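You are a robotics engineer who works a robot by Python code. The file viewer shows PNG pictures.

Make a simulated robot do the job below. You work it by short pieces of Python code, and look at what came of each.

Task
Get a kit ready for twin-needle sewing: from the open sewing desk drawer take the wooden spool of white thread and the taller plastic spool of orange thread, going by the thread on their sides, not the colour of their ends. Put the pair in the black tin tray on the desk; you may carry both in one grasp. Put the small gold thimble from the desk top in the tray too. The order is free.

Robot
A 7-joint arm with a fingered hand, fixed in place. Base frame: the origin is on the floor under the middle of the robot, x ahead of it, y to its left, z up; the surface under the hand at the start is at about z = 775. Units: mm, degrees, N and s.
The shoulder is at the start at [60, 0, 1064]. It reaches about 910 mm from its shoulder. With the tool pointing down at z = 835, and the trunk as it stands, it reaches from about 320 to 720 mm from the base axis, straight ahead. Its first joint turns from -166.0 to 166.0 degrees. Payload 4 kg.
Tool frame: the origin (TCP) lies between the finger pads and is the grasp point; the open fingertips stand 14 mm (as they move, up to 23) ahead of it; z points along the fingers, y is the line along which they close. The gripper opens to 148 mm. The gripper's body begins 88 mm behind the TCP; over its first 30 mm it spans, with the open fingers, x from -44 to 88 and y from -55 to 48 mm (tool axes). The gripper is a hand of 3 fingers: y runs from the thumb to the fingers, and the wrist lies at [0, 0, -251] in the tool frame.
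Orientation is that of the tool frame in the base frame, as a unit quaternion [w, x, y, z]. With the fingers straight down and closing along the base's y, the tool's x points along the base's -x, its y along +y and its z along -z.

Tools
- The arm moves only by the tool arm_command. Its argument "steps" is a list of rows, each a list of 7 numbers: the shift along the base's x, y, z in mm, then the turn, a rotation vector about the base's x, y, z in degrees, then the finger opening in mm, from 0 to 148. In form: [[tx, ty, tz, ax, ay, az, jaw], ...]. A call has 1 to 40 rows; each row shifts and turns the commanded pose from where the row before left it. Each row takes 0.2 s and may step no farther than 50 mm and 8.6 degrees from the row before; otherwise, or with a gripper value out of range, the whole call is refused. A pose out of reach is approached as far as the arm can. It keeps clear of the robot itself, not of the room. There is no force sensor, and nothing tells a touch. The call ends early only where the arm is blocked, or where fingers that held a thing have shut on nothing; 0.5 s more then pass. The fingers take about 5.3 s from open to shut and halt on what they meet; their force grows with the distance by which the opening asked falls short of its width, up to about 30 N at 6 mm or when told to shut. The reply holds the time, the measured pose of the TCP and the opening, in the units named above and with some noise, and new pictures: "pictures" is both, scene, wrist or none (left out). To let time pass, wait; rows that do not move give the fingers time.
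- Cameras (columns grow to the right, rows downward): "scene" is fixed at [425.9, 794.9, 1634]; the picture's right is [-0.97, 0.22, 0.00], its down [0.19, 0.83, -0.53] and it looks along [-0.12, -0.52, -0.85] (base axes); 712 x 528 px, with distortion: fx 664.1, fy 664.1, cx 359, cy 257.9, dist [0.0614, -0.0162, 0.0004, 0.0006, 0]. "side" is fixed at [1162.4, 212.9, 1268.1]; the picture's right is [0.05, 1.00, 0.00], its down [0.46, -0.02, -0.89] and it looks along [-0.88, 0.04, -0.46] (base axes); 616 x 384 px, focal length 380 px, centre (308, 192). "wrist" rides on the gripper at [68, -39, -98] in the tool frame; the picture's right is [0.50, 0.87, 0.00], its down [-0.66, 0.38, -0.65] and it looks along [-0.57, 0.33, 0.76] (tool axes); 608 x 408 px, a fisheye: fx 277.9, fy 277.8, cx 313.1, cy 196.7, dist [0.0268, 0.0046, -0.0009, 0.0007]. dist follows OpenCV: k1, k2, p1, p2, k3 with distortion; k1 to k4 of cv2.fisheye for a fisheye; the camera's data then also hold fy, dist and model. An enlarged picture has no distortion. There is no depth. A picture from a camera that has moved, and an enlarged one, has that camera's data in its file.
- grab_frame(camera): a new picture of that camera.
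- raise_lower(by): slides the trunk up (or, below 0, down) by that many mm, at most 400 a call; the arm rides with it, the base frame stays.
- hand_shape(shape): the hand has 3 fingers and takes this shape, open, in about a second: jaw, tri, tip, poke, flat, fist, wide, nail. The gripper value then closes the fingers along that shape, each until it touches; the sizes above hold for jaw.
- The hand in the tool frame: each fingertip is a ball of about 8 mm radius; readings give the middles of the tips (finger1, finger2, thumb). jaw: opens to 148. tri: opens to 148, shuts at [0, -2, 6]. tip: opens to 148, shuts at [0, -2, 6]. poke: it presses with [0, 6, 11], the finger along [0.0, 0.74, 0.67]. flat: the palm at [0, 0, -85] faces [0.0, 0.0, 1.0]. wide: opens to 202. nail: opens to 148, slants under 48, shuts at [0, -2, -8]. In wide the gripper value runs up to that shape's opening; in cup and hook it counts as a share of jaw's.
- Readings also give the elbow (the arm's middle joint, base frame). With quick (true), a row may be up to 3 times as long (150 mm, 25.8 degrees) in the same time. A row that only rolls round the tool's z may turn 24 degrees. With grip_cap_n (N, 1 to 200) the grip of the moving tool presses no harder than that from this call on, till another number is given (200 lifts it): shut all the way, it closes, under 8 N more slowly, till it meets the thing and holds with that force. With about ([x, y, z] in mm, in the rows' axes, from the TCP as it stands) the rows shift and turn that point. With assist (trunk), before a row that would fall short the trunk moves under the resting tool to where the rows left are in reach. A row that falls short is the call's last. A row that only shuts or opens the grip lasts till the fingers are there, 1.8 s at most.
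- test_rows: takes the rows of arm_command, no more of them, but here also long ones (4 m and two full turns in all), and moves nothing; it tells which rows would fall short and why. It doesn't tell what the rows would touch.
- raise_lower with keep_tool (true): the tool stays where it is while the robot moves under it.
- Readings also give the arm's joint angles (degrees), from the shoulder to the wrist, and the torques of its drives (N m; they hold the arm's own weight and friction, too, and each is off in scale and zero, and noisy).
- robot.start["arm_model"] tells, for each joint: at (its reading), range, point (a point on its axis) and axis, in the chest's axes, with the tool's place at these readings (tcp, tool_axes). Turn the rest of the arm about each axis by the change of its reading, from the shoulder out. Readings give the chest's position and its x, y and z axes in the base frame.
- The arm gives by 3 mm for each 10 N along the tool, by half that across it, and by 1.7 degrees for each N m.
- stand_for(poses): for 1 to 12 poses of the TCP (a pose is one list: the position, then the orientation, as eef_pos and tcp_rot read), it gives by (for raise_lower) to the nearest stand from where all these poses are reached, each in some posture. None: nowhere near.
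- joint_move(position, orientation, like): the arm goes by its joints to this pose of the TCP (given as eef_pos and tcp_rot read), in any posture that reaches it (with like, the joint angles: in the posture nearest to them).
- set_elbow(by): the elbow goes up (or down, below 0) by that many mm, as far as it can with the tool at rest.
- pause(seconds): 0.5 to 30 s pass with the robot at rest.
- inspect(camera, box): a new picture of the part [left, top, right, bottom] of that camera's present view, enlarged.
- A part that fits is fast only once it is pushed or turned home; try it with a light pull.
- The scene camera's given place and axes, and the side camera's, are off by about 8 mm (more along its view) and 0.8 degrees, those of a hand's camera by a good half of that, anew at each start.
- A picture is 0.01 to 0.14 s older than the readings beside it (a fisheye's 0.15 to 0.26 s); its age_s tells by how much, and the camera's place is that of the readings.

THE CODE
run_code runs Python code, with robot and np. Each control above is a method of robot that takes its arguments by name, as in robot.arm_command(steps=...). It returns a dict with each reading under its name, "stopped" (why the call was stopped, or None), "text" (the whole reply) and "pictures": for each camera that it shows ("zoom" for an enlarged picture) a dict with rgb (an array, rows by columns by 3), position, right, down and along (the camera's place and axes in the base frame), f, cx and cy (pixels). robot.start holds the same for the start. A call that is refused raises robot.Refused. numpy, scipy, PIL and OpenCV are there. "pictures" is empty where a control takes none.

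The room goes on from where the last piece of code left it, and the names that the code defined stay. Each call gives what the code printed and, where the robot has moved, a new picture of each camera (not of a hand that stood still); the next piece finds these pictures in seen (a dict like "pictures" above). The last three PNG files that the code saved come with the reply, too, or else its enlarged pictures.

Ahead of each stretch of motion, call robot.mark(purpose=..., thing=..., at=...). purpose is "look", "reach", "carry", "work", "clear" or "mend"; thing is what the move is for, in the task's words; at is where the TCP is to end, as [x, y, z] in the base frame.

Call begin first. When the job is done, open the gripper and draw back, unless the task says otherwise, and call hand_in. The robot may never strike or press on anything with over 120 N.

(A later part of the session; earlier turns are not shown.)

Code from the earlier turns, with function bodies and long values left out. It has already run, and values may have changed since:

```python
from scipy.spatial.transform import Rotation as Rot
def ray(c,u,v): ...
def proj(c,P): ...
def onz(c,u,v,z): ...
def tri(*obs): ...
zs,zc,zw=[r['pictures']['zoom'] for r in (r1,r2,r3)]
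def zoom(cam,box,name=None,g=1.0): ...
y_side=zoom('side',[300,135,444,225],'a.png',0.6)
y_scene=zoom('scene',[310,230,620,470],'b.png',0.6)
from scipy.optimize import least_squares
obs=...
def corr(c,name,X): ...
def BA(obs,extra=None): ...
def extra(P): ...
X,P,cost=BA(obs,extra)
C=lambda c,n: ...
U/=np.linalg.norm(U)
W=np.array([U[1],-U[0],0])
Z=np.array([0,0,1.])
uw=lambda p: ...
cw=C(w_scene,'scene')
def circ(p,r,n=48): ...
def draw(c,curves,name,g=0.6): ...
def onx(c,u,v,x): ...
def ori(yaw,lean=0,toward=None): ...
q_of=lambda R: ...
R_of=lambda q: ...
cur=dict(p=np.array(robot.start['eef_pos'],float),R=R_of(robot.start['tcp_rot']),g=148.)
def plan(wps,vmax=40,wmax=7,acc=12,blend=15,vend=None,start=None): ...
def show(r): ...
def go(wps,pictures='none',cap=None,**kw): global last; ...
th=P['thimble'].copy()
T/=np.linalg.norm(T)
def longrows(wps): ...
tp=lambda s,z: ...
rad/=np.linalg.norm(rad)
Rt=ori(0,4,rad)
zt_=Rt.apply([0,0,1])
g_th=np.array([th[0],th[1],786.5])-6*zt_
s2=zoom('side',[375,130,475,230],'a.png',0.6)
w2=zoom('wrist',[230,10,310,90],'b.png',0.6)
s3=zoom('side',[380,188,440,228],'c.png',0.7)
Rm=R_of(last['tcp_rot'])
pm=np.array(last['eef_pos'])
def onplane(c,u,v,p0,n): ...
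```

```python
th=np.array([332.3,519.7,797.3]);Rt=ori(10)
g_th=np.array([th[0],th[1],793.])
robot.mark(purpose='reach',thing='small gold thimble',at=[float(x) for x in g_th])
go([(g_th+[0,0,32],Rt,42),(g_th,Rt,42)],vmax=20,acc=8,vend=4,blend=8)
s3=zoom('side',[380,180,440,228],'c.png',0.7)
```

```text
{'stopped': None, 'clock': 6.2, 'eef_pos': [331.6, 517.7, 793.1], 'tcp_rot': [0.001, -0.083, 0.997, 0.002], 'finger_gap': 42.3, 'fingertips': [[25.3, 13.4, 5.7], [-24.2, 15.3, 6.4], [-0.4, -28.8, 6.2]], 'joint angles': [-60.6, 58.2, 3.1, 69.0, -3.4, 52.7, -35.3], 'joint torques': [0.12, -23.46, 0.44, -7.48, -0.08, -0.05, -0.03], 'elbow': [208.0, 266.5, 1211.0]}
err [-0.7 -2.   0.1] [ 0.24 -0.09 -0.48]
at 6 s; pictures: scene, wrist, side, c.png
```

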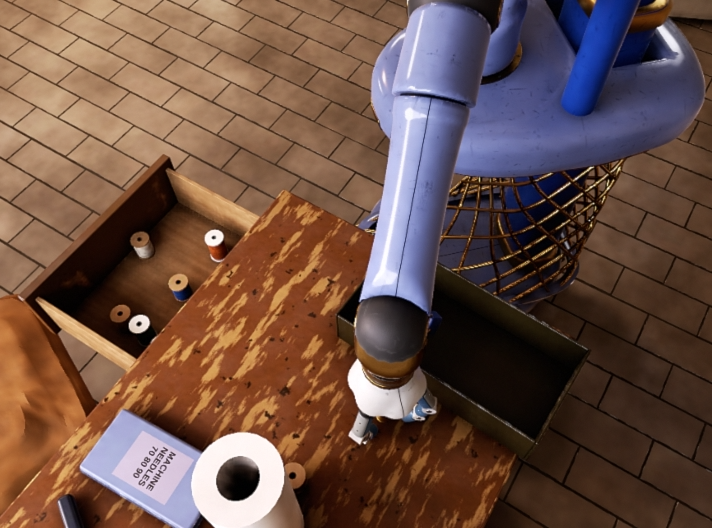

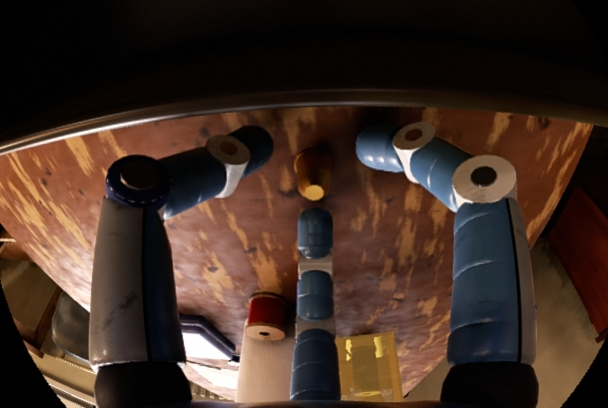

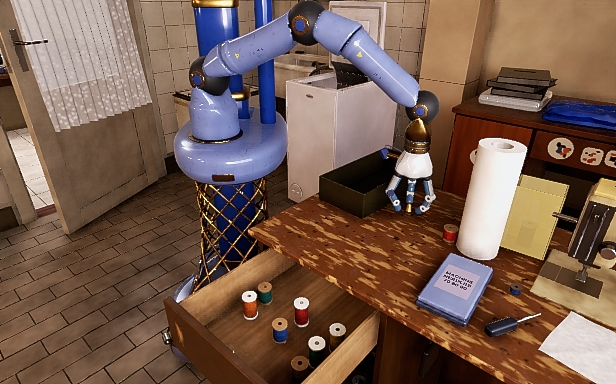

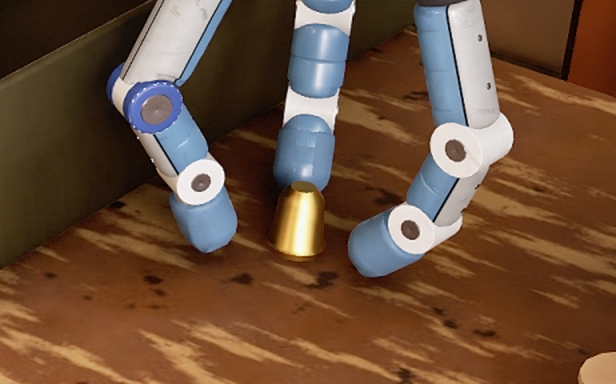

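```python
def grip(g,cap=None,n=1):
    global last
    a=dict(steps=[[0,0,0,0,0,0,g]]*n,pictures='none')
    if cap:a['grip_cap_n']=cap
    last=robot.arm_command(**a);cur['g']=g;show(last)
print(onz(C(seen['wrist'],'wrist'),314,192,797.3))
grip(0,cap=8)
s3=zoom('side',[380,180,440,228],'c.png',0.7)
```

```text
[331.44 515.97 797.3 ]
{'stopped': None, 'clock': 8.1, 'eef_pos': [331.6, 517.9, 792.7], 'tcp_rot': [0.001, -0.083, 0.997, 0.002], 'finger_gap': 11.3, 'fingertips': [[9.9, 5.8, 6.2], [-13.6, 6.9, 5.2], [-0.4, -13.1, 5.8]], 'joint angles': [-60.6, 58.3, 3.1, 68.9, -3.4, 52.7, -35.3], 'joint torques': [0.12, -23.99, 0.48, -7.26, -0.1, 0.09, -0.07], 'elbow': [208.0, 266.5, 1211.0]}
at 8 s; pictures: scene, wrist, side, c.png
```

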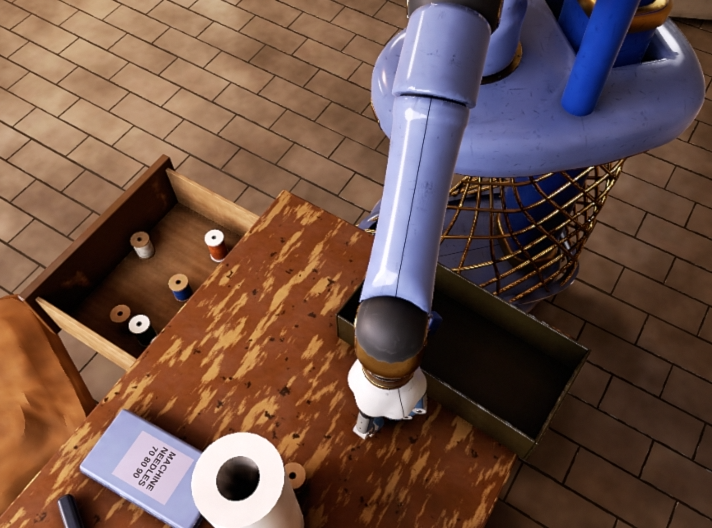

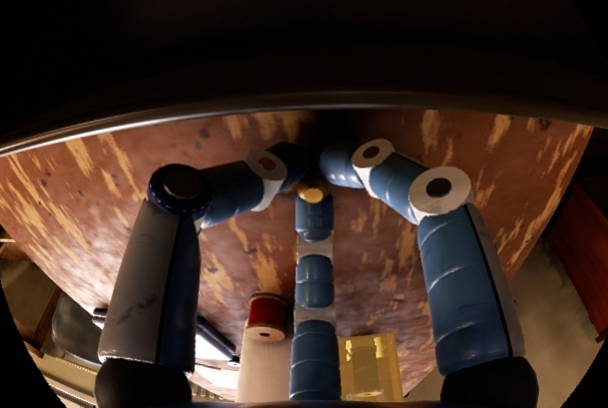

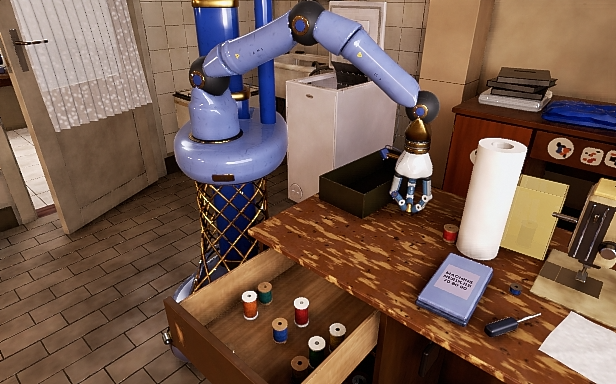

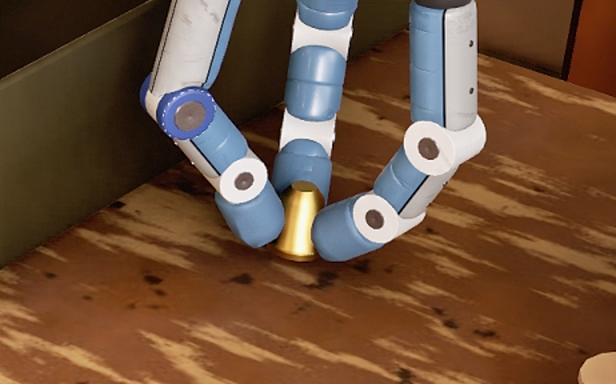

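```python
print('floor corner',tri((C(y_side,'side'),357,143),(C(y_scene,'scene'),594,306)))
Nn=np.array([T[1],-T[0],0])
pl_th=tp(72,796)-9*Nn
robot.mark(purpose='carry',thing='small gold thimble',at=[float(x) for x in pl_th])
up=np.r_[g_th[:2],897]
go([(up,Rt,0),(np.r_[pl_th[:2],897],Rt,0),(np.r_[pl_th[:2],812],Rt,0)],vmax=30,acc=7,vend=6,blend=13)
w3=zoom('wrist',[254,115,374,235],'b.png',0.5)
```

```text
floor corner (array([ 60.9, 515.5, 774.8]), [1.6, 1.6])
{'stopped': None, 'clock': 11.8, 'eef_pos': [156.3, 502.3, 812.3], 'tcp_rot': [0.001, -0.083, 0.997, 0.002], 'finger_gap': 11.4, 'fingertips': [[10.2, 4.8, 5.8], [-13.1, 6.1, 5.0], [-0.4, -13.1, 5.8]], 'joint angles': [-76.6, 45.2, 3.9, 92.0, -4.2, 42.7, -17.2], 'joint torques': [0.69, -20.82, 0.35, -5.94, -0.14, 0.01, -0.11], 'elbow': [120.0, 256.8, 1273.7]}
err [-0.42 -0.09  0.3 ] [ 0.24 -0.09 -0.48]
at 12 s; pictures: scene, wrist, side, b.png
```

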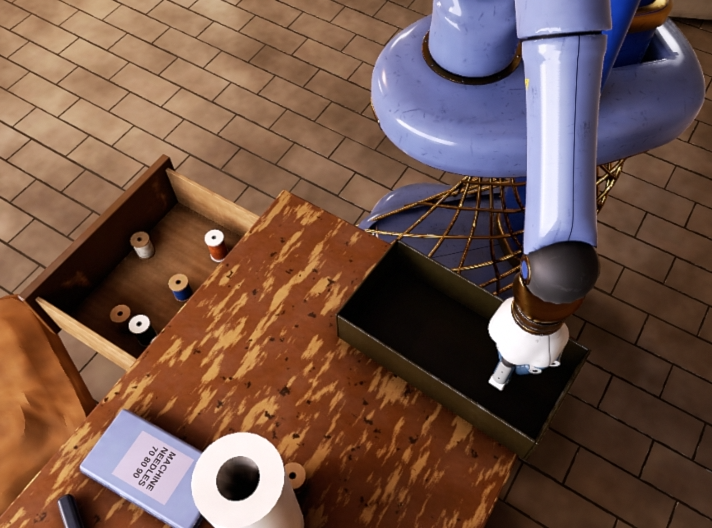

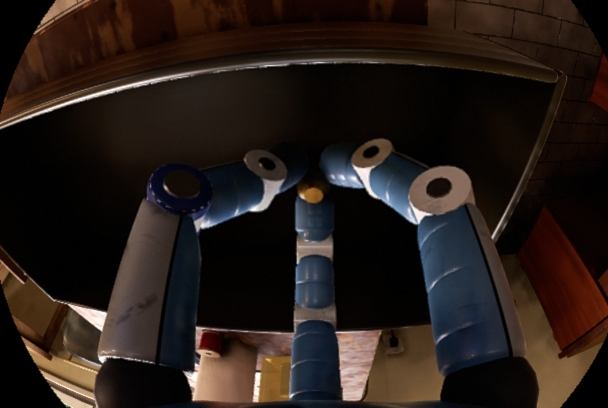

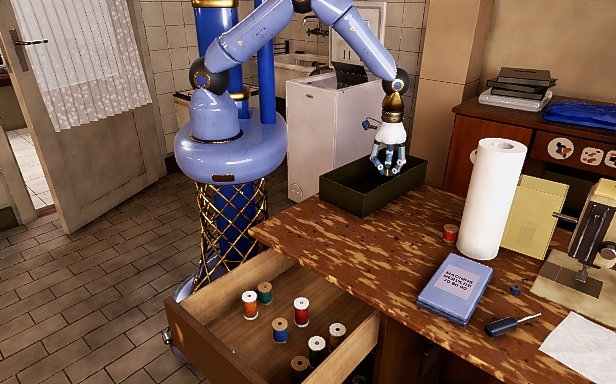

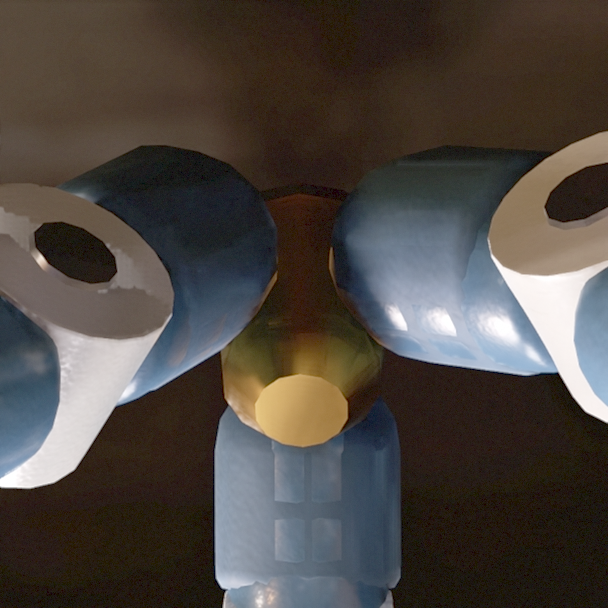

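```python
pl_th[2]=795.0
go([(pl_th,Rt,0)],vmax=8,acc=6,vend=3)
robot.mark(purpose='clear',thing='small gold thimble',at=[float(pl_th[0]),float(pl_th[1]),895.])
grip(40)
w3=zoom('wrist',[254,115,374,235],'b.png',0.5)
w_scene2=zoom('scene',[105,215,185,275],'c.png',0.5)
```

```text
{'stopped': None, 'clock': 12.8, 'eef_pos': [157.5, 503.4, 795.3], 'tcp_rot': [0.001, -0.083, 0.997, 0.002], 'finger_gap': 11.7, 'fingertips': [[10.2, 4.8, 5.8], [-13.1, 6.1, 5.0], [-0.3, -12.8, 4.9]], 'joint angles': [-76.5, 47.2, 3.8, 91.6, -4.4, 41.1, -17.1], 'joint torques': [0.12, -19.43, 0.39, -5.15, -0.11, -0.25, -0.1], 'elbow': [122.3, 266.3, 1265.6]}
err [0.78 1.01 0.3 ] [ 0.24 -0.09 -0.48]
{'stopped': None, 'clock': 14.2, 'eef_pos': [156.3, 503.1, 794.3], 'tcp_rot': [0.001, -0.083, 0.997, 0.002], 'finger_gap': 40.9, 'fingertips': [[23.9, 14.4, 5.5], [-23.6, 14.1, 5.1], [0.1, -28.2, 5.5]], 'joint angles': [-76.5, 47.3, 3.8, 91.8, -4.4, 40.9, -17.1], 'joint torques': [0.14, -21.48, 0.38, -6.08, -0.09, 0.09, -0.07], 'elbow': [122.3, 266.3, 1265.6]}
at 14 s; pictures: scene, wrist, side, b.png, c.png
```

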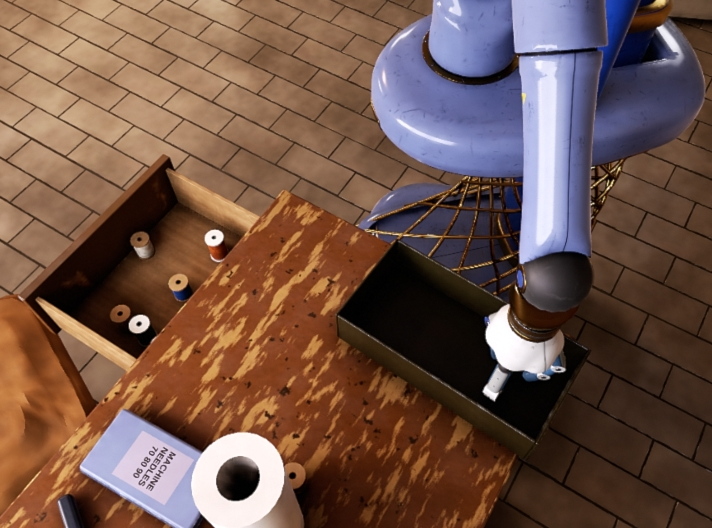

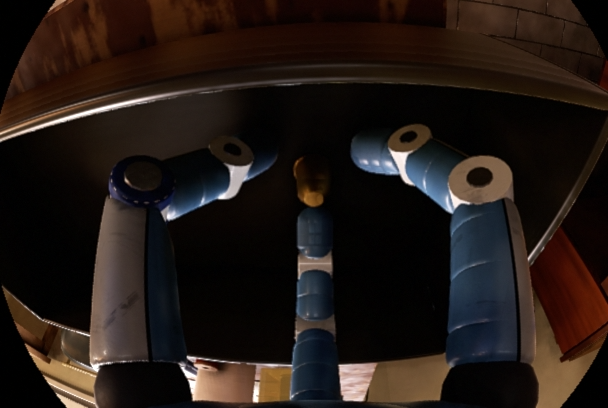

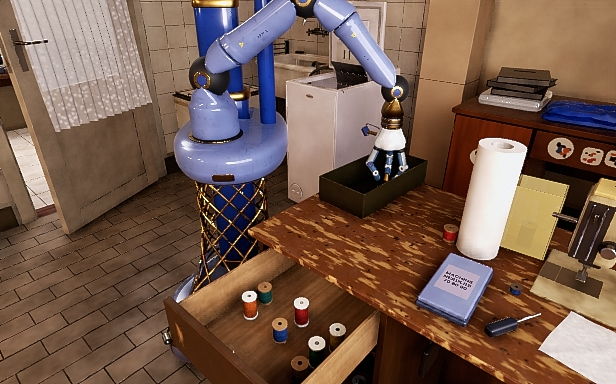

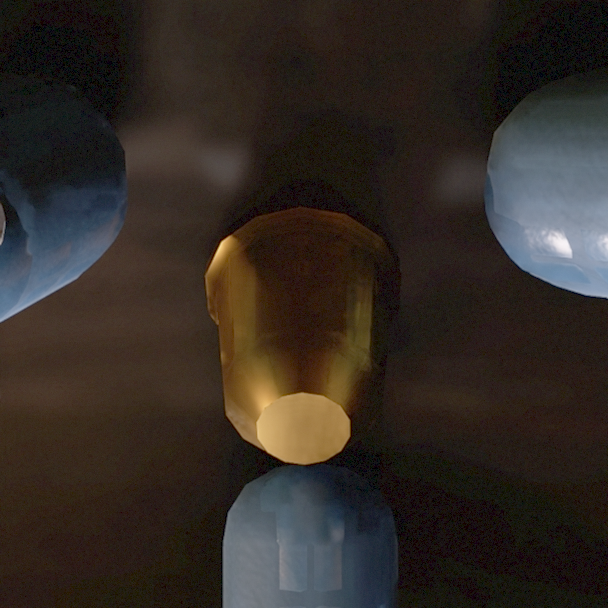

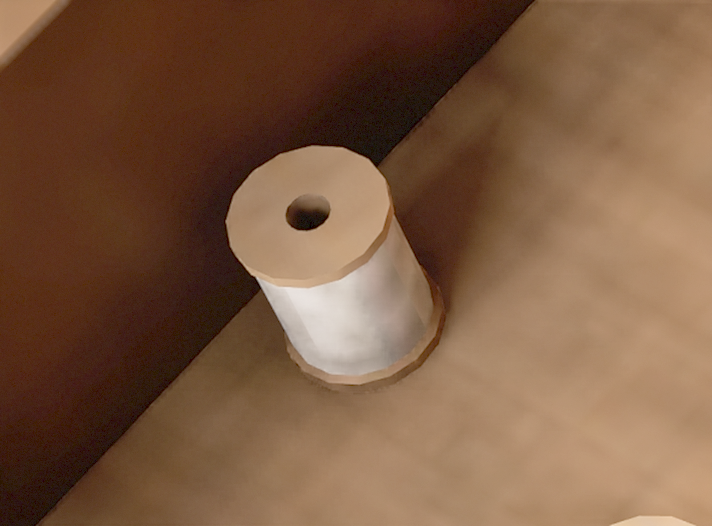

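```python
w_th_tray=w3
Rw=ori(-14.7,22,-W);zw_=Rw.apply([0,0,1])
wh=np.array([655.8,88.3,674.7])
g_w=np.r_[wh[:2],658]-4*W-6*zw_
hov=g_w+[0,0,62]-8*W
wps=[(np.r_[pl_th[:2],900],Rt,46),([330,340,895],ori(0,8,-W),46),(np.r_[(hov-20*W)[:2],825],Rw,46),(hov,Rw,46)]
rows,Q=plan(wps,vmax=42,acc=10,vend=7,blend=18)
print(len(rows),robot.test_rows(steps=rows)['text'])
print(np.array([q[0] for q in Q]))
robot.mark(purpose='reach',thing='wooden spool of white thread',at=[float(x) for x in g_w])
go(wps,vmax=42,acc=10,vend=7,blend=18)
w4=zoom('wrist',[214,60,414,240],'b.png',0.6)
s4=zoom('side',[170,230,330,384],'c.png',0.7)
```

```text
25 every row is in reach
fingertips at the last pose, as now bent (base frame): [[629.0, 115.0, 710.0], [673.0, 105.0, 726.0], [639.0, 70.0, 725.0]]
[[156.72 502.39 795.  ]
 [156.72 502.39 801.76]
 [156.72 502.39 818.18]
 [156.73 502.39 844.25]
 [157.58 501.59 878.79]
 [172.63 487.49 898.44]
 [201.63 460.31 898.7 ]
 [231.44 432.37 897.84]
 [261.25 404.43 896.98]
 [291.06 376.49 896.12]
 [321.02 348.79 894.85]
 [352.27 323.24 889.76]
 [384.3  299.   882.39]
 [416.36 274.79 874.95]
 [448.42 250.58 867.5 ]
 [480.48 226.37 860.06]
 [512.54 202.16 852.61]
 [544.6  177.96 845.17]
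 [576.66 153.75 837.72]
 [608.46 129.72 829.96]
 [630.7  112.51 812.76]
 [637.26 106.62 784.06]
 [640.82 103.12 759.49]
 [643.38 100.58 741.53]
 [645.    98.98 730.22]
 [645.67  98.32 725.56]]
{'stopped': None, 'clock': 19.6, 'eef_pos': [645.8, 99.9, 724.5], 'tcp_rot': [0.151, 0.125, 0.974, -0.116], 'finger_gap': 47.1, 'fingertips': [[27.4, 16.3, 6.5], [-27.2, 15.8, 4.9], [-0.9, -31.6, 5.5]], 'joint angles': [-27.6, 63.5, -15.7, 79.4, -12.1, 29.7, -43.6], 'joint torques': [-0.24, -24.14, -3.26, -5.46, -0.24, -0.16, -0.08], 'elbow': [344.6, 137.9, 1183.1]}
err [ 0.13  1.58 -1.06] [-0.03  0.1   0.06]
at 20 s; pictures: scene, wrist, side, b.png, c.png
```

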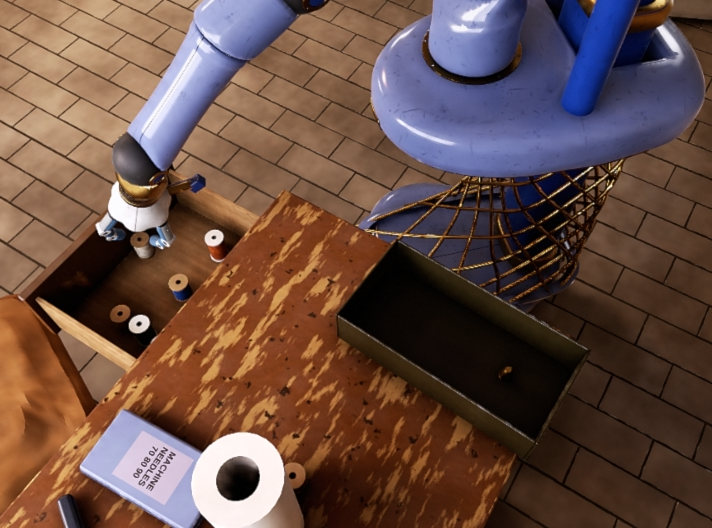

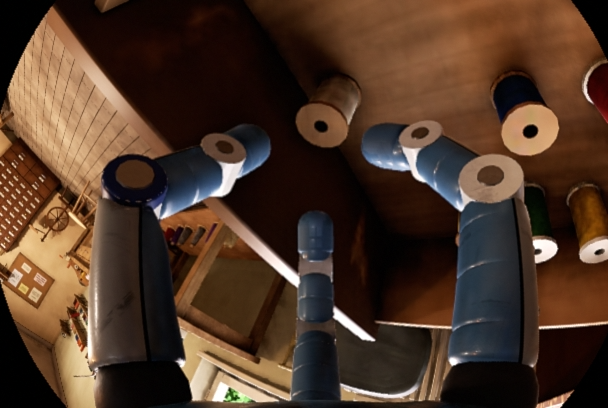

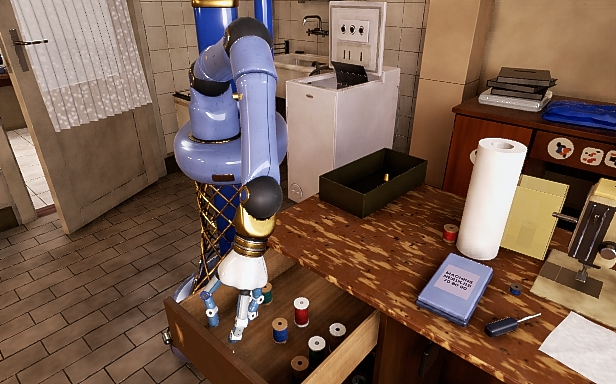

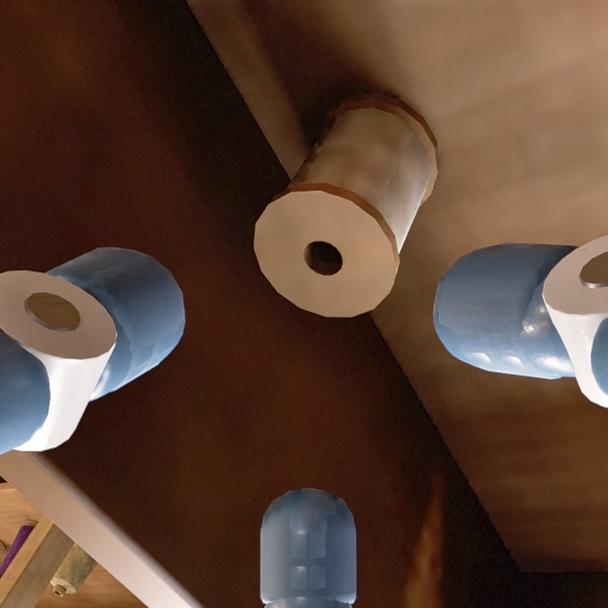

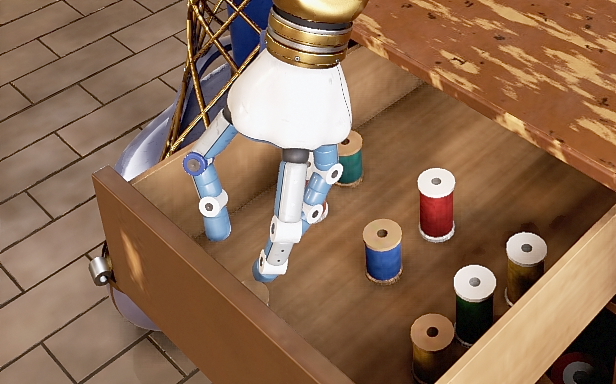

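```python
c4=C(w4,'wrist');cf=C(seen['wrist'],'wrist')
p=onz(c4,323,258,674.7);print(p,uw(p))
print(tri((c4,323,258),(cw,308,212)),tri((cf,530,131),(C(zc,'scene'),365,252),(C(zs,'side'),259,189)))
print('dia',np.linalg.norm(onz(c4,254,240,674.7)-onz(c4,398,265,674.7)))
print('wall foot',[uw(onz(c4,u,v,632.5)) for u,v in [(186,0),(290,178),(372,315),(518,570)]])
print('wall top',[uw(onz(cf,u,v,741)) for u,v in [(75,38),(150,142),(255,235),(372,337)]])
draw(c4,[(circ(wh,16),(0,255,0)),(circ(np.r_[wh[:2],632.5],16),(0,255,0))],'a.png')
sc4=zoom('scene',[80,190,200,280],'b.png',0.6)
Rm=R_of(last['tcp_rot']);pm=np.array(last['eef_pos'])
tips=pm+Rm.apply(last['fingertips']);print([uw(t) for t in tips])
draw(C(sc4,'scene'),[(circ(t,8),(0,255,0)) for t in tips],'b.png')
draw(c4,[(circ(wh,16),(0,255,0)),(circ(np.r_[wh[:2],632.5],16),(0,255,0))]+[(circ(t,8),(0,255,0)) for t in tips],'a.png')
```

```text
[652.06  88.17 674.7 ] [521.15 401.68 674.7 ]
(array([655.8,  87.1, 671.8]), [1.2, 1.2]) (array([597.2, 188.5, 673.3]), [1.2, 1.3, 0.2])
dia 31.538644827008476
wall foot [array([471.82, 425.92, 632.5 ]), array([518.23, 426.23, 632.5 ]), array([565.24, 425.96, 632.5 ]), array([697.41, 427.84, 632.5 ])]
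wall top [array([410.81, 426.08, 741.  ]), array([465.83, 435.04, 741.  ]), array([533.48, 425.53, 741.  ]), array([699.85, 425.19, 741.  ])]
[array([525.47, 361.85, 706.56]), array([552.39, 405.32, 725.77]), array([498.19, 406.44, 725.63])]
at 20 s; pictures: b.png, a.png
```

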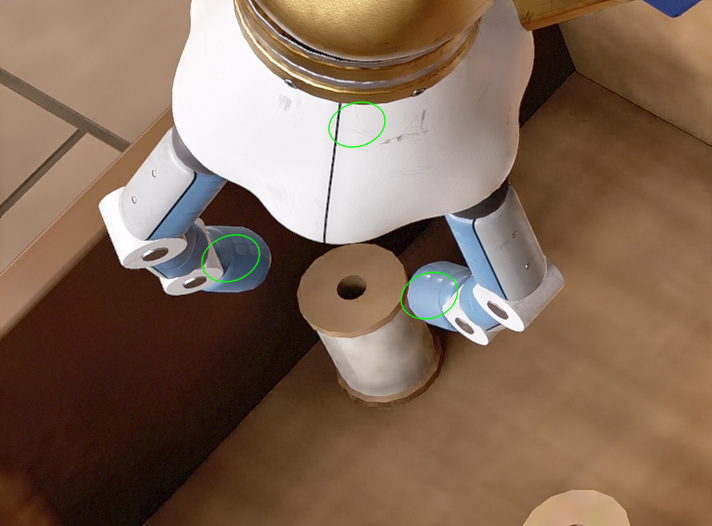

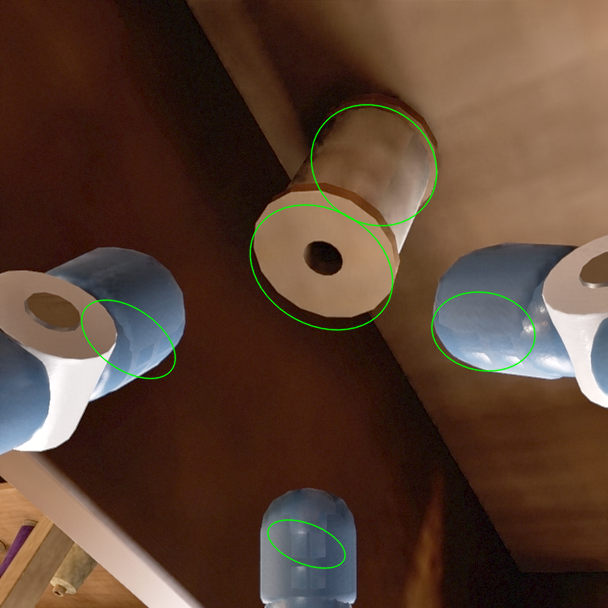

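```python
g_w=g_w-0.7*W-1.2*U
go([(g_w+[0,0,36],Rw,46),(g_w,Rw,46)],vmax=12,acc=6,vend=4,blend=6)
sc4=zoom('scene',[80,190,200,280],'b.png',0.6)
w5=zoom('wrist',[214,90,414,290],'a.png',0.6)
```

```text
{'stopped': None, 'clock': 21.4, 'eef_pos': [651.6, 92.4, 662.1], 'tcp_rot': [0.151, 0.125, 0.974, -0.116], 'finger_gap': 47.1, 'fingertips': [[27.4, 16.3, 6.5], [-27.2, 15.8, 4.9], [-0.9, -31.6, 5.5]], 'joint angles': [-26.2, 72.4, -15.4, 73.3, -12.2, 26.8, -42.3], 'joint torques': [0.12, -24.91, -3.13, -4.97, -0.23, -0.15, -0.06], 'elbow': [362.4, 137.4, 1134.5]}
err [ 1.58  0.07 -1.46] [-0.03  0.1   0.06]
at 21 s; pictures: scene, wrist, side, b.png, a.png
```

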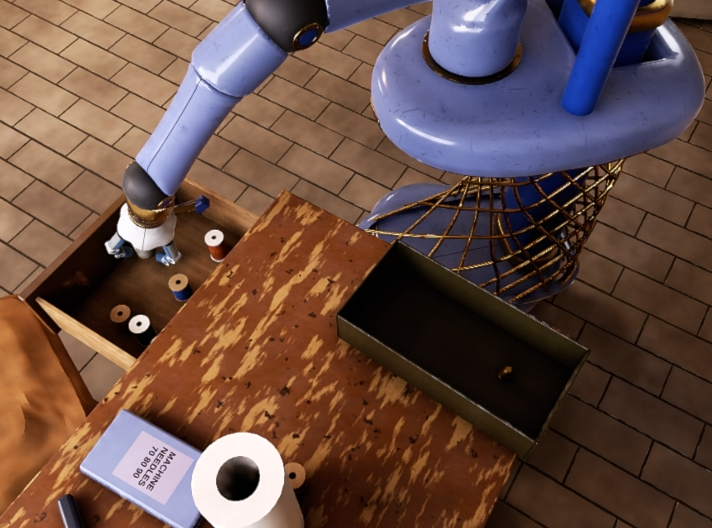

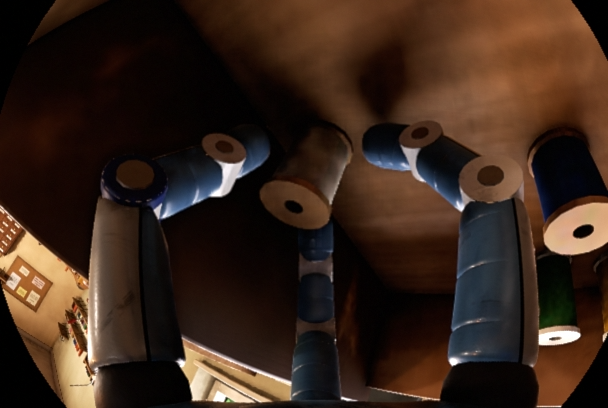

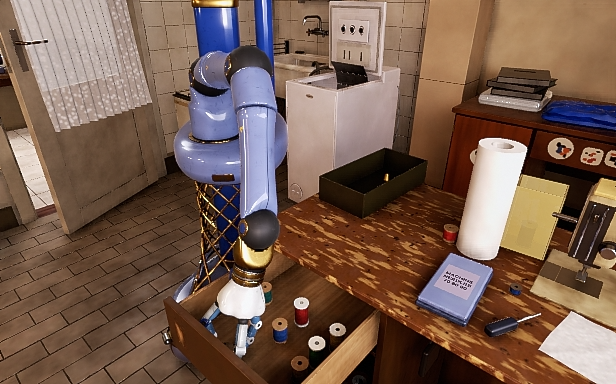

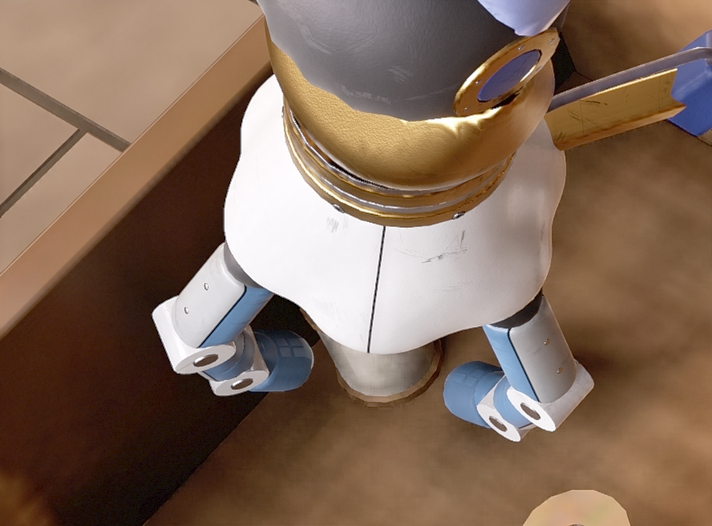

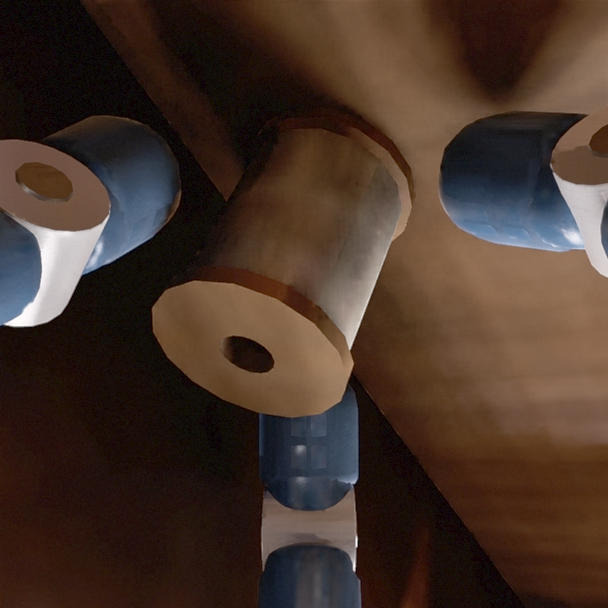

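```python
grip(0,cap=8)
sc4=zoom('scene',[80,190,200,280],'b.png',0.6)
w6=zoom('wrist',[214,90,414,290],'a.png',0.6)
```

```text
{'stopped': None, 'clock': 23.7, 'eef_pos': [651.6, 92.3, 662.4], 'tcp_rot': [0.151, 0.125, 0.974, -0.115], 'finger_gap': 27.5, 'fingertips': [[7.4, 3.4, 4.3], [-21.6, 13.8, 4.5], [-0.5, -23.1, 6.1]], 'joint angles': [-26.2, 72.4, -15.4, 73.4, -12.2, 26.8, -42.3], 'joint torques': [-0.03, -24.41, -3.06, -5.13, -0.23, 0.0, -0.08], 'elbow': [362.4, 137.4, 1134.5]}
at 24 s; pictures: scene, wrist, side, b.png, a.png
```

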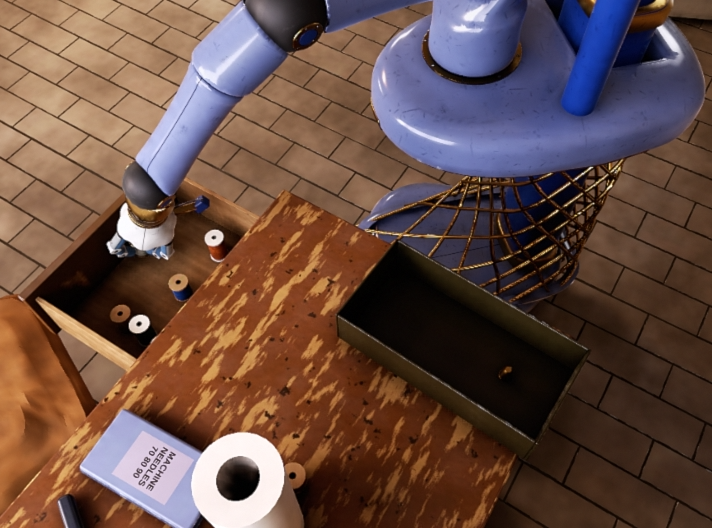

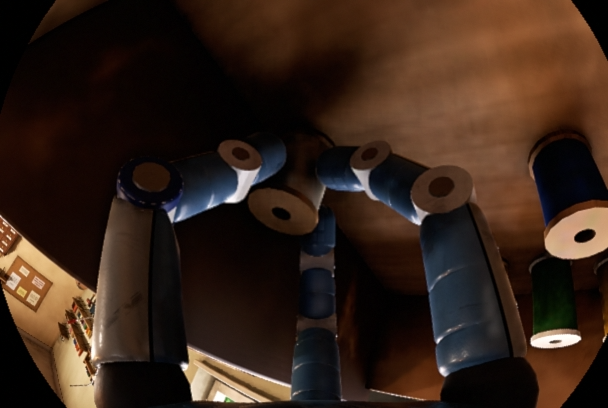

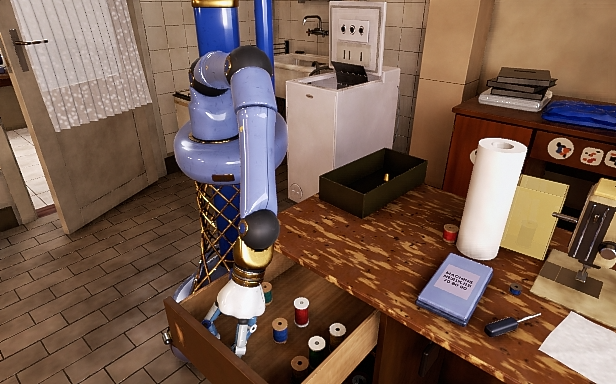

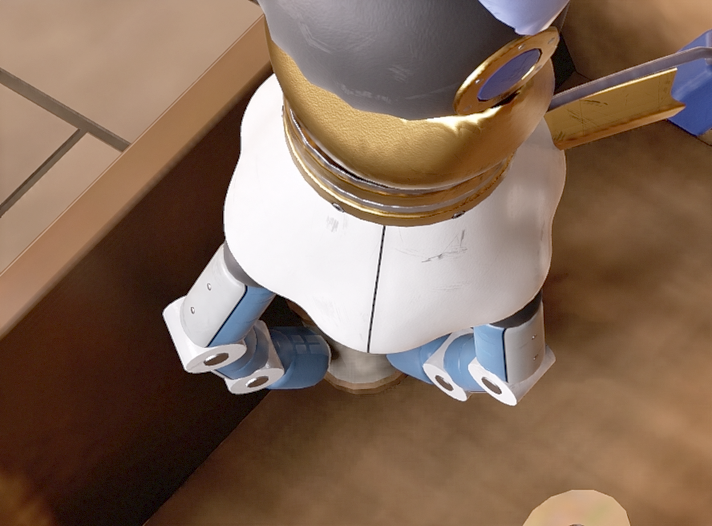

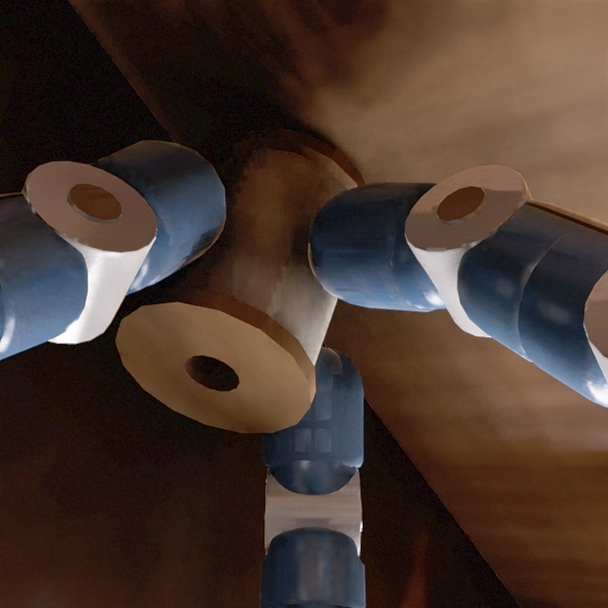

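```python
c5=C(w5,'wrist');c6=C(w6,'wrist')
Rm=R_of(last['tcp_rot']);pm=np.array(last['eef_pos'])
tips=pm+Rm.apply(last['fingertips']);print([uw(t) for t in tips])
def fit_spool(c,hole,toppts,botpts,h,p0,r=16.,ax0=(0,0)):
    def f(x):
        t=x[:3];a=Rot.from_rotvec([x[3],x[4],0]).apply(Z);res=list(2*(onplane(c,*hole,t,a)-t))
        res+=[np.linalg.norm(onplane(c,u,v,t,a)-t)-r for u,v in toppts]
        b=t-h*a
        res+=[np.linalg.norm(onplane(c,u,v,b,a)-b)-r for u,v in botpts]
        return res
    s=least_squares(f,np.r_[p0,ax0]);a=Rot.from_rotvec([s.x[3],s.x[4],0]).apply(Z)
    return s.x[:3],a,s.cost
for c,args in ((c5,((248,354),[(152,318),(165,289),(236,283),(349,370),(345,394),(293,417),(213,402),(159,350)],[(284,119),(331,109),(377,127),(410,172),(411,205)])),
               (c6,((211,373),[(116,343),(123,316),(177,301),(262,329),(311,397),(284,428),(212,428),(140,387)],[(247,137),(290,128),(334,146),(363,180)]))):
    t,a,cost=fit_spool(c,*args,42,wh);print(uw(t),uw(a),uw(t-42*a),cost)
w7=zoom('wrist',[214,90,414,290],'a.png',0.45)
```

```text
[array([523.01, 392.53, 655.39]), array([546.53, 411.07, 662.63]), array([504.03, 411.87, 661.2 ])]
[520.7  404.62 673.86] [-0.03 -0.03  1.  ] [521.81 406.07 631.9 ] 1.9808461190090507
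[521.1  411.24 676.68] [-0.01 -0.05  1.  ] [521.61 413.48 634.74] 0.6762912066693029
at 24 s; pictures: a.png
```

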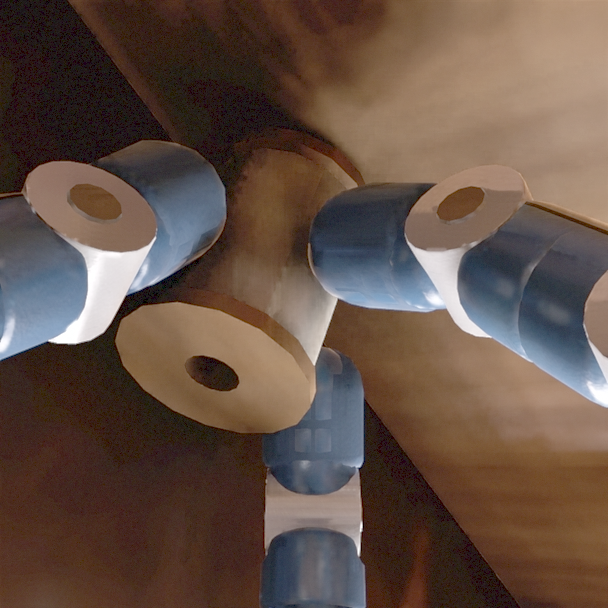

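```python
pl_w=tp(5,807)
robot.mark(purpose='carry',thing='wooden spool of white thread',at=[float(x) for x in pl_w])
go([(g_w-11*W+[0,0,8],Rw,0)],vmax=5,acc=4,vend=4)
w7=zoom('wrist',[214,90,414,290],'a.png',0.5)
sc4=zoom('scene',[80,190,200,280],'b.png',0.6)
```

```text
{'stopped': None, 'clock': 25.0, 'eef_pos': [642.7, 99.5, 672.6], 'tcp_rot': [0.151, 0.125, 0.974, -0.115], 'finger_gap': 27.5, 'fingertips': [[7.4, 3.4, 4.3], [-21.6, 13.8, 4.5], [0.4, -21.8, 5.4]], 'joint angles': [-27.6, 70.6, -15.7, 75.8, -12.2, 26.5, -41.4], 'joint torques': [0.23, -24.55, -3.26, -5.54, -0.23, 0.08, -0.09], 'elbow': [355.3, 144.1, 1144.3]}
err [ 0.51 -0.57  1.04] [0.08 0.09 0.07]
at 25 s; pictures: scene, wrist, side, a.png, b.png
```

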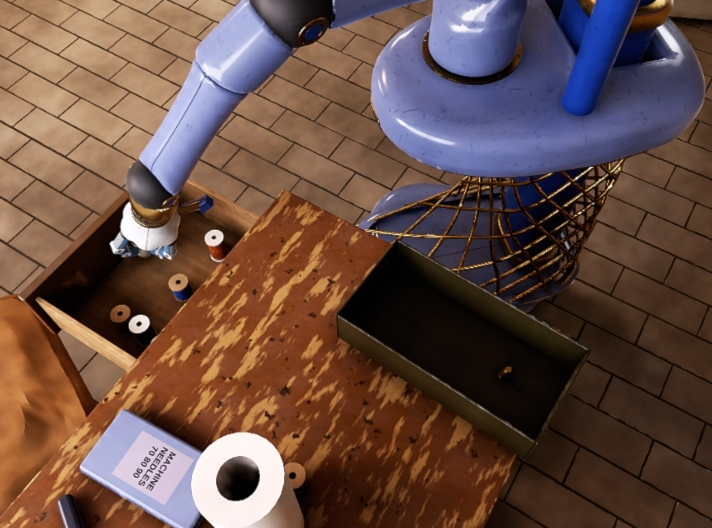

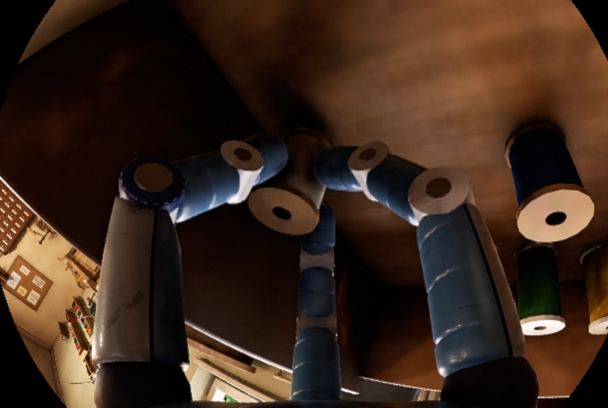

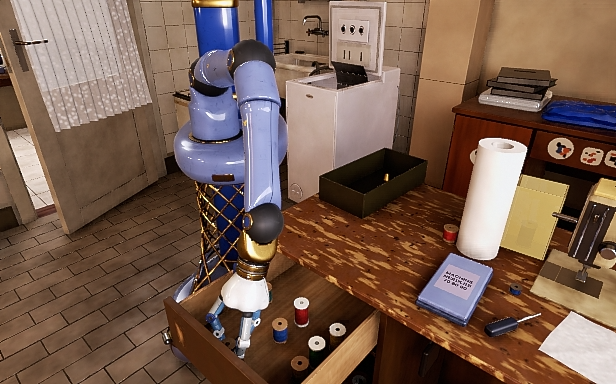

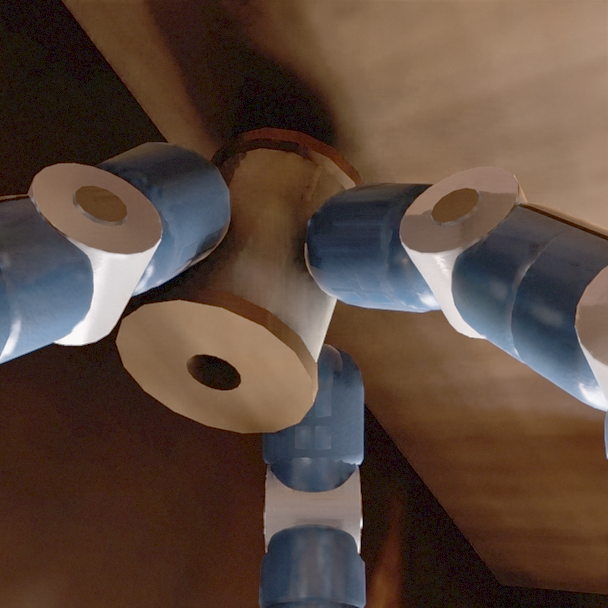

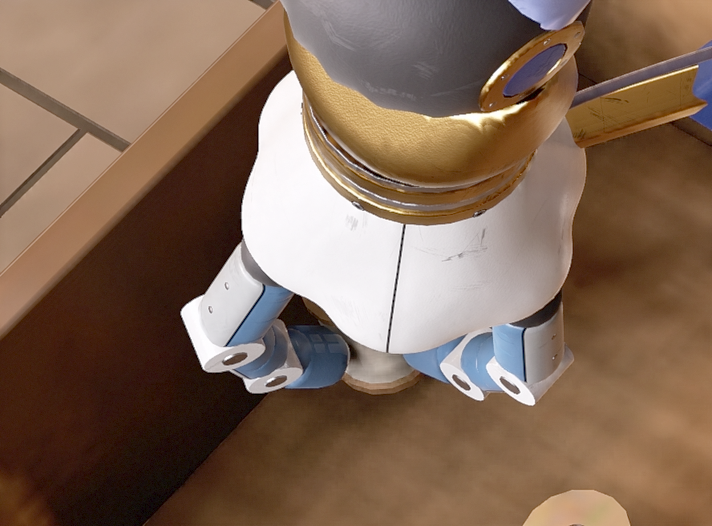

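```python
pl_w=tp(-65,806)
robot.mark(purpose='carry',thing='wooden spool of white thread',at=[float(x) for x in pl_w])
wps=[(np.r_[(g_w-35*W)[:2],815],Rw,0),(tp(-215,903),Rw,0),(tp(-65,903),Rw,0),(tp(-65,820),Rw,0)]
rows,Q=plan(wps,vmax=34,acc=7,vend=6,blend=18)
t=robot.test_rows(steps=rows)['text'];print(len(rows),t)
assert 'every row is in reach' in t
go(wps,vmax=34,acc=7,vend=6,blend=18)
w8=zoom('wrist',[214,90,414,290],'a.png',0.5)
sc5=zoom('scene',[475,345,535,395],'b.png',0.5)
s5=zoom('side',[340,150,410,200],'c.png',0.5)
```

```text
26 every row is in reach
fingertips at the last pose, as now bent (base frame): [[250.0, 411.0, 814.0], [280.0, 413.0, 820.0], [250.0, 384.0, 820.0]]
{'stopped': None, 'clock': 30.6, 'eef_pos': [256.3, 405.6, 819.8], 'tcp_rot': [0.153, 0.129, 0.973, -0.115], 'finger_gap': 26.5, 'fingertips': [[7.4, 3.4, 4.3], [-22.3, 13.2, 5.4], [1.0, -23.9, 5.0]], 'joint angles': [-85.8, 44.6, -15.0, 97.8, -11.4, 50.0, 7.3], 'joint torques': [0.3, -20.87, -2.34, -5.21, -0.28, 0.31, -0.09], 'elbow': [91.2, 259.2, 1280.1]}
err [ 1.49 -0.72 -0.2 ] [ 0.11 -0.21 -0.36]
at 31 s; pictures: scene, wrist, side, a.png, b.png, c.png
```

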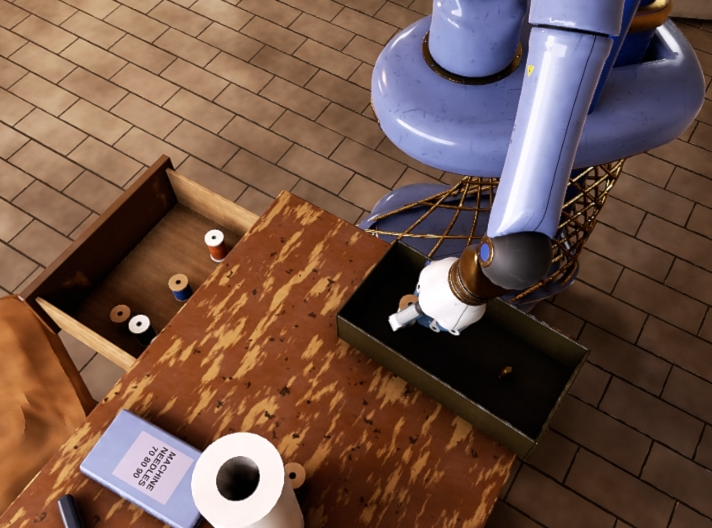

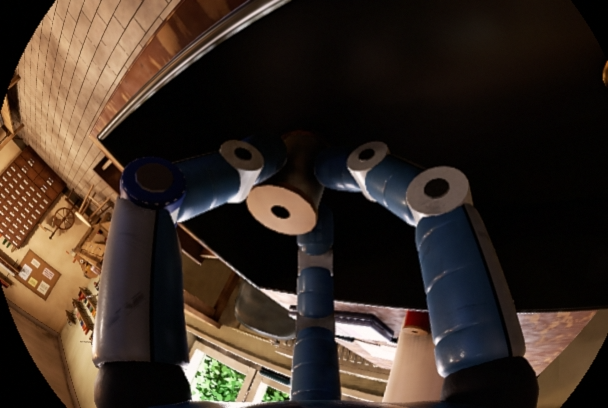

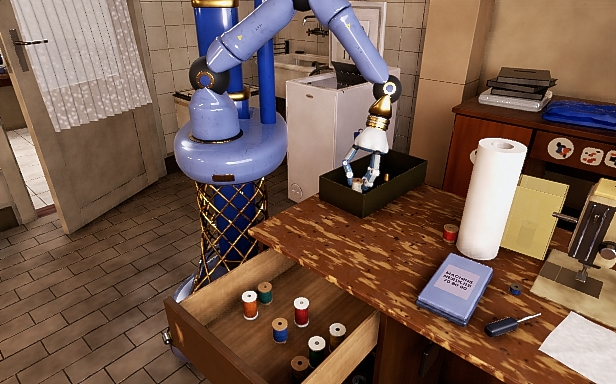

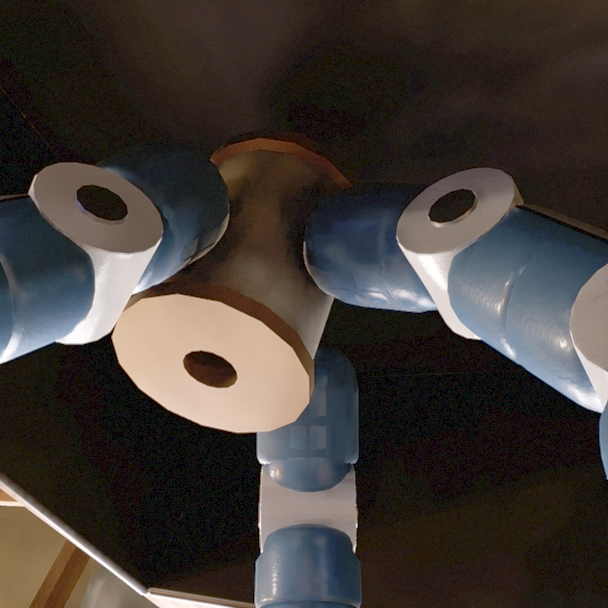

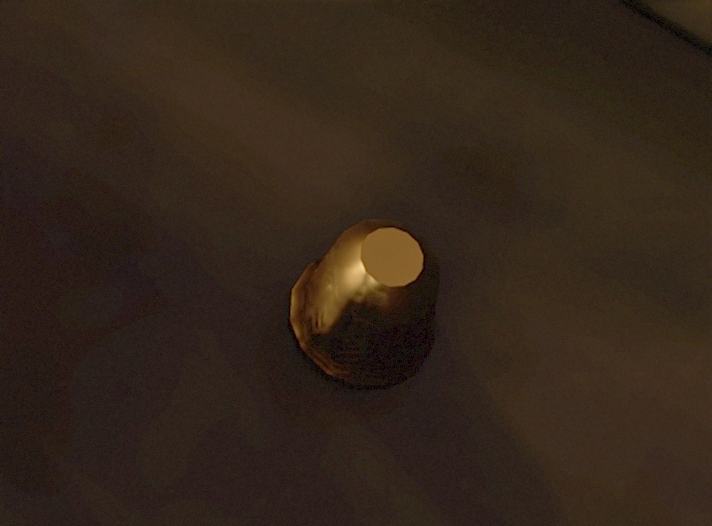

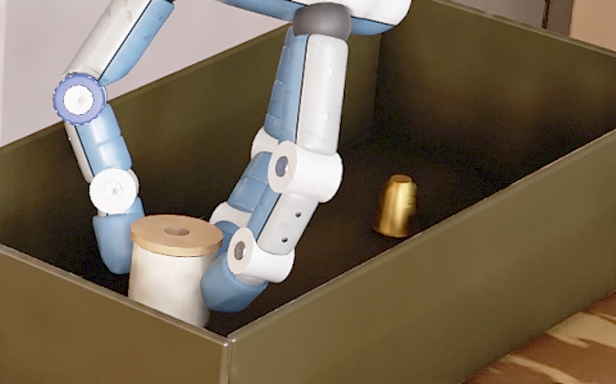

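```python
print('thimble top',tri((C(sc5,'scene'),392,257),(C(s5,'side'),401,179)))
print('spool top',tri((C(w8,'wrist'),210,369),(C(s5,'side'),176,232)))
t,a,cost=fit_spool(C(w8,'wrist'),(210,369),[(111,336),(125,306),(177,294),(262,322),(309,397),(282,429),(212,427),(138,387)],[(215,152),(258,137),(293,141),(327,159)],42,[265,395,835]);print(t,uw(a),t-42*a,cost)
```

```text
thimble top (array([155. , 503.5, 800.7]), [0.2, 0.2])
spool top (array([262.7, 395.2, 832.5]), [0.9, 0.9])
[264.78 393.94 831.2 ] [-0.04 -0.12  0.99] [269.5  391.4  789.54] 0.6747741894844317
at 31 s; pictures: none, as the robot has not moved
```

```python
Rw2=ori(-14.7,18.5,-W)
pl_w=tp(-65,808.5)
go([(pl_w,Rw2,0)],vmax=6,wmax=2,acc=5,vend=3)
robot.mark(purpose='clear',thing='wooden spool of white thread',at=[float(x) for x in tp(-50,895)])
grip(50)
w9=zoom('wrist',[214,90,414,290],'a.png',0.5)
o2=zoom('scene',[175,215,255,275],'b.png',0.6)
s5=zoom('side',[340,150,410,200],'c.png',0.5)
```

```text
{'stopped': None, 'clock': 31.7, 'eef_pos': [254.8, 406.1, 808.3], 'tcp_rot': [0.128, 0.13, 0.978, -0.098], 'finger_gap': 26.5, 'fingertips': [[7.4, 3.4, 4.3], [-22.3, 13.2, 5.4], [1.0, -23.9, 5.0]], 'joint angles': [-83.2, 44.2, -13.3, 99.5, -9.8, 46.2, 5.3], 'joint torques': [0.76, -18.76, -1.47, -5.3, -0.15, 0.28, -0.07], 'elbow': [99.9, 257.1, 1282.7]}
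err [-0.01 -0.22 -0.2 ] [-0.02 -0.07 -0.44]
{'stopped': None, 'clock': 33.1, 'eef_pos': [254.8, 406.1, 807.9], 'tcp_rot': [0.129, 0.13, 0.978, -0.098], 'finger_gap': 50.5, 'fingertips': [[28.4, 15.8, 5.5], [-29.3, 16.4, 6.1], [-0.1, -33.5, 6.8]], 'joint angles': [-83.2, 44.3, -13.3, 99.4, -9.8, 46.2, 5.3], 'joint torques': [0.09, -20.26, -2.01, -5.42, -0.21, 0.33, -0.08], 'elbow': [97.0, 257.7, 1281.9]}
at 33 s; pictures: scene, wrist, side, a.png, b.png, c.png
```

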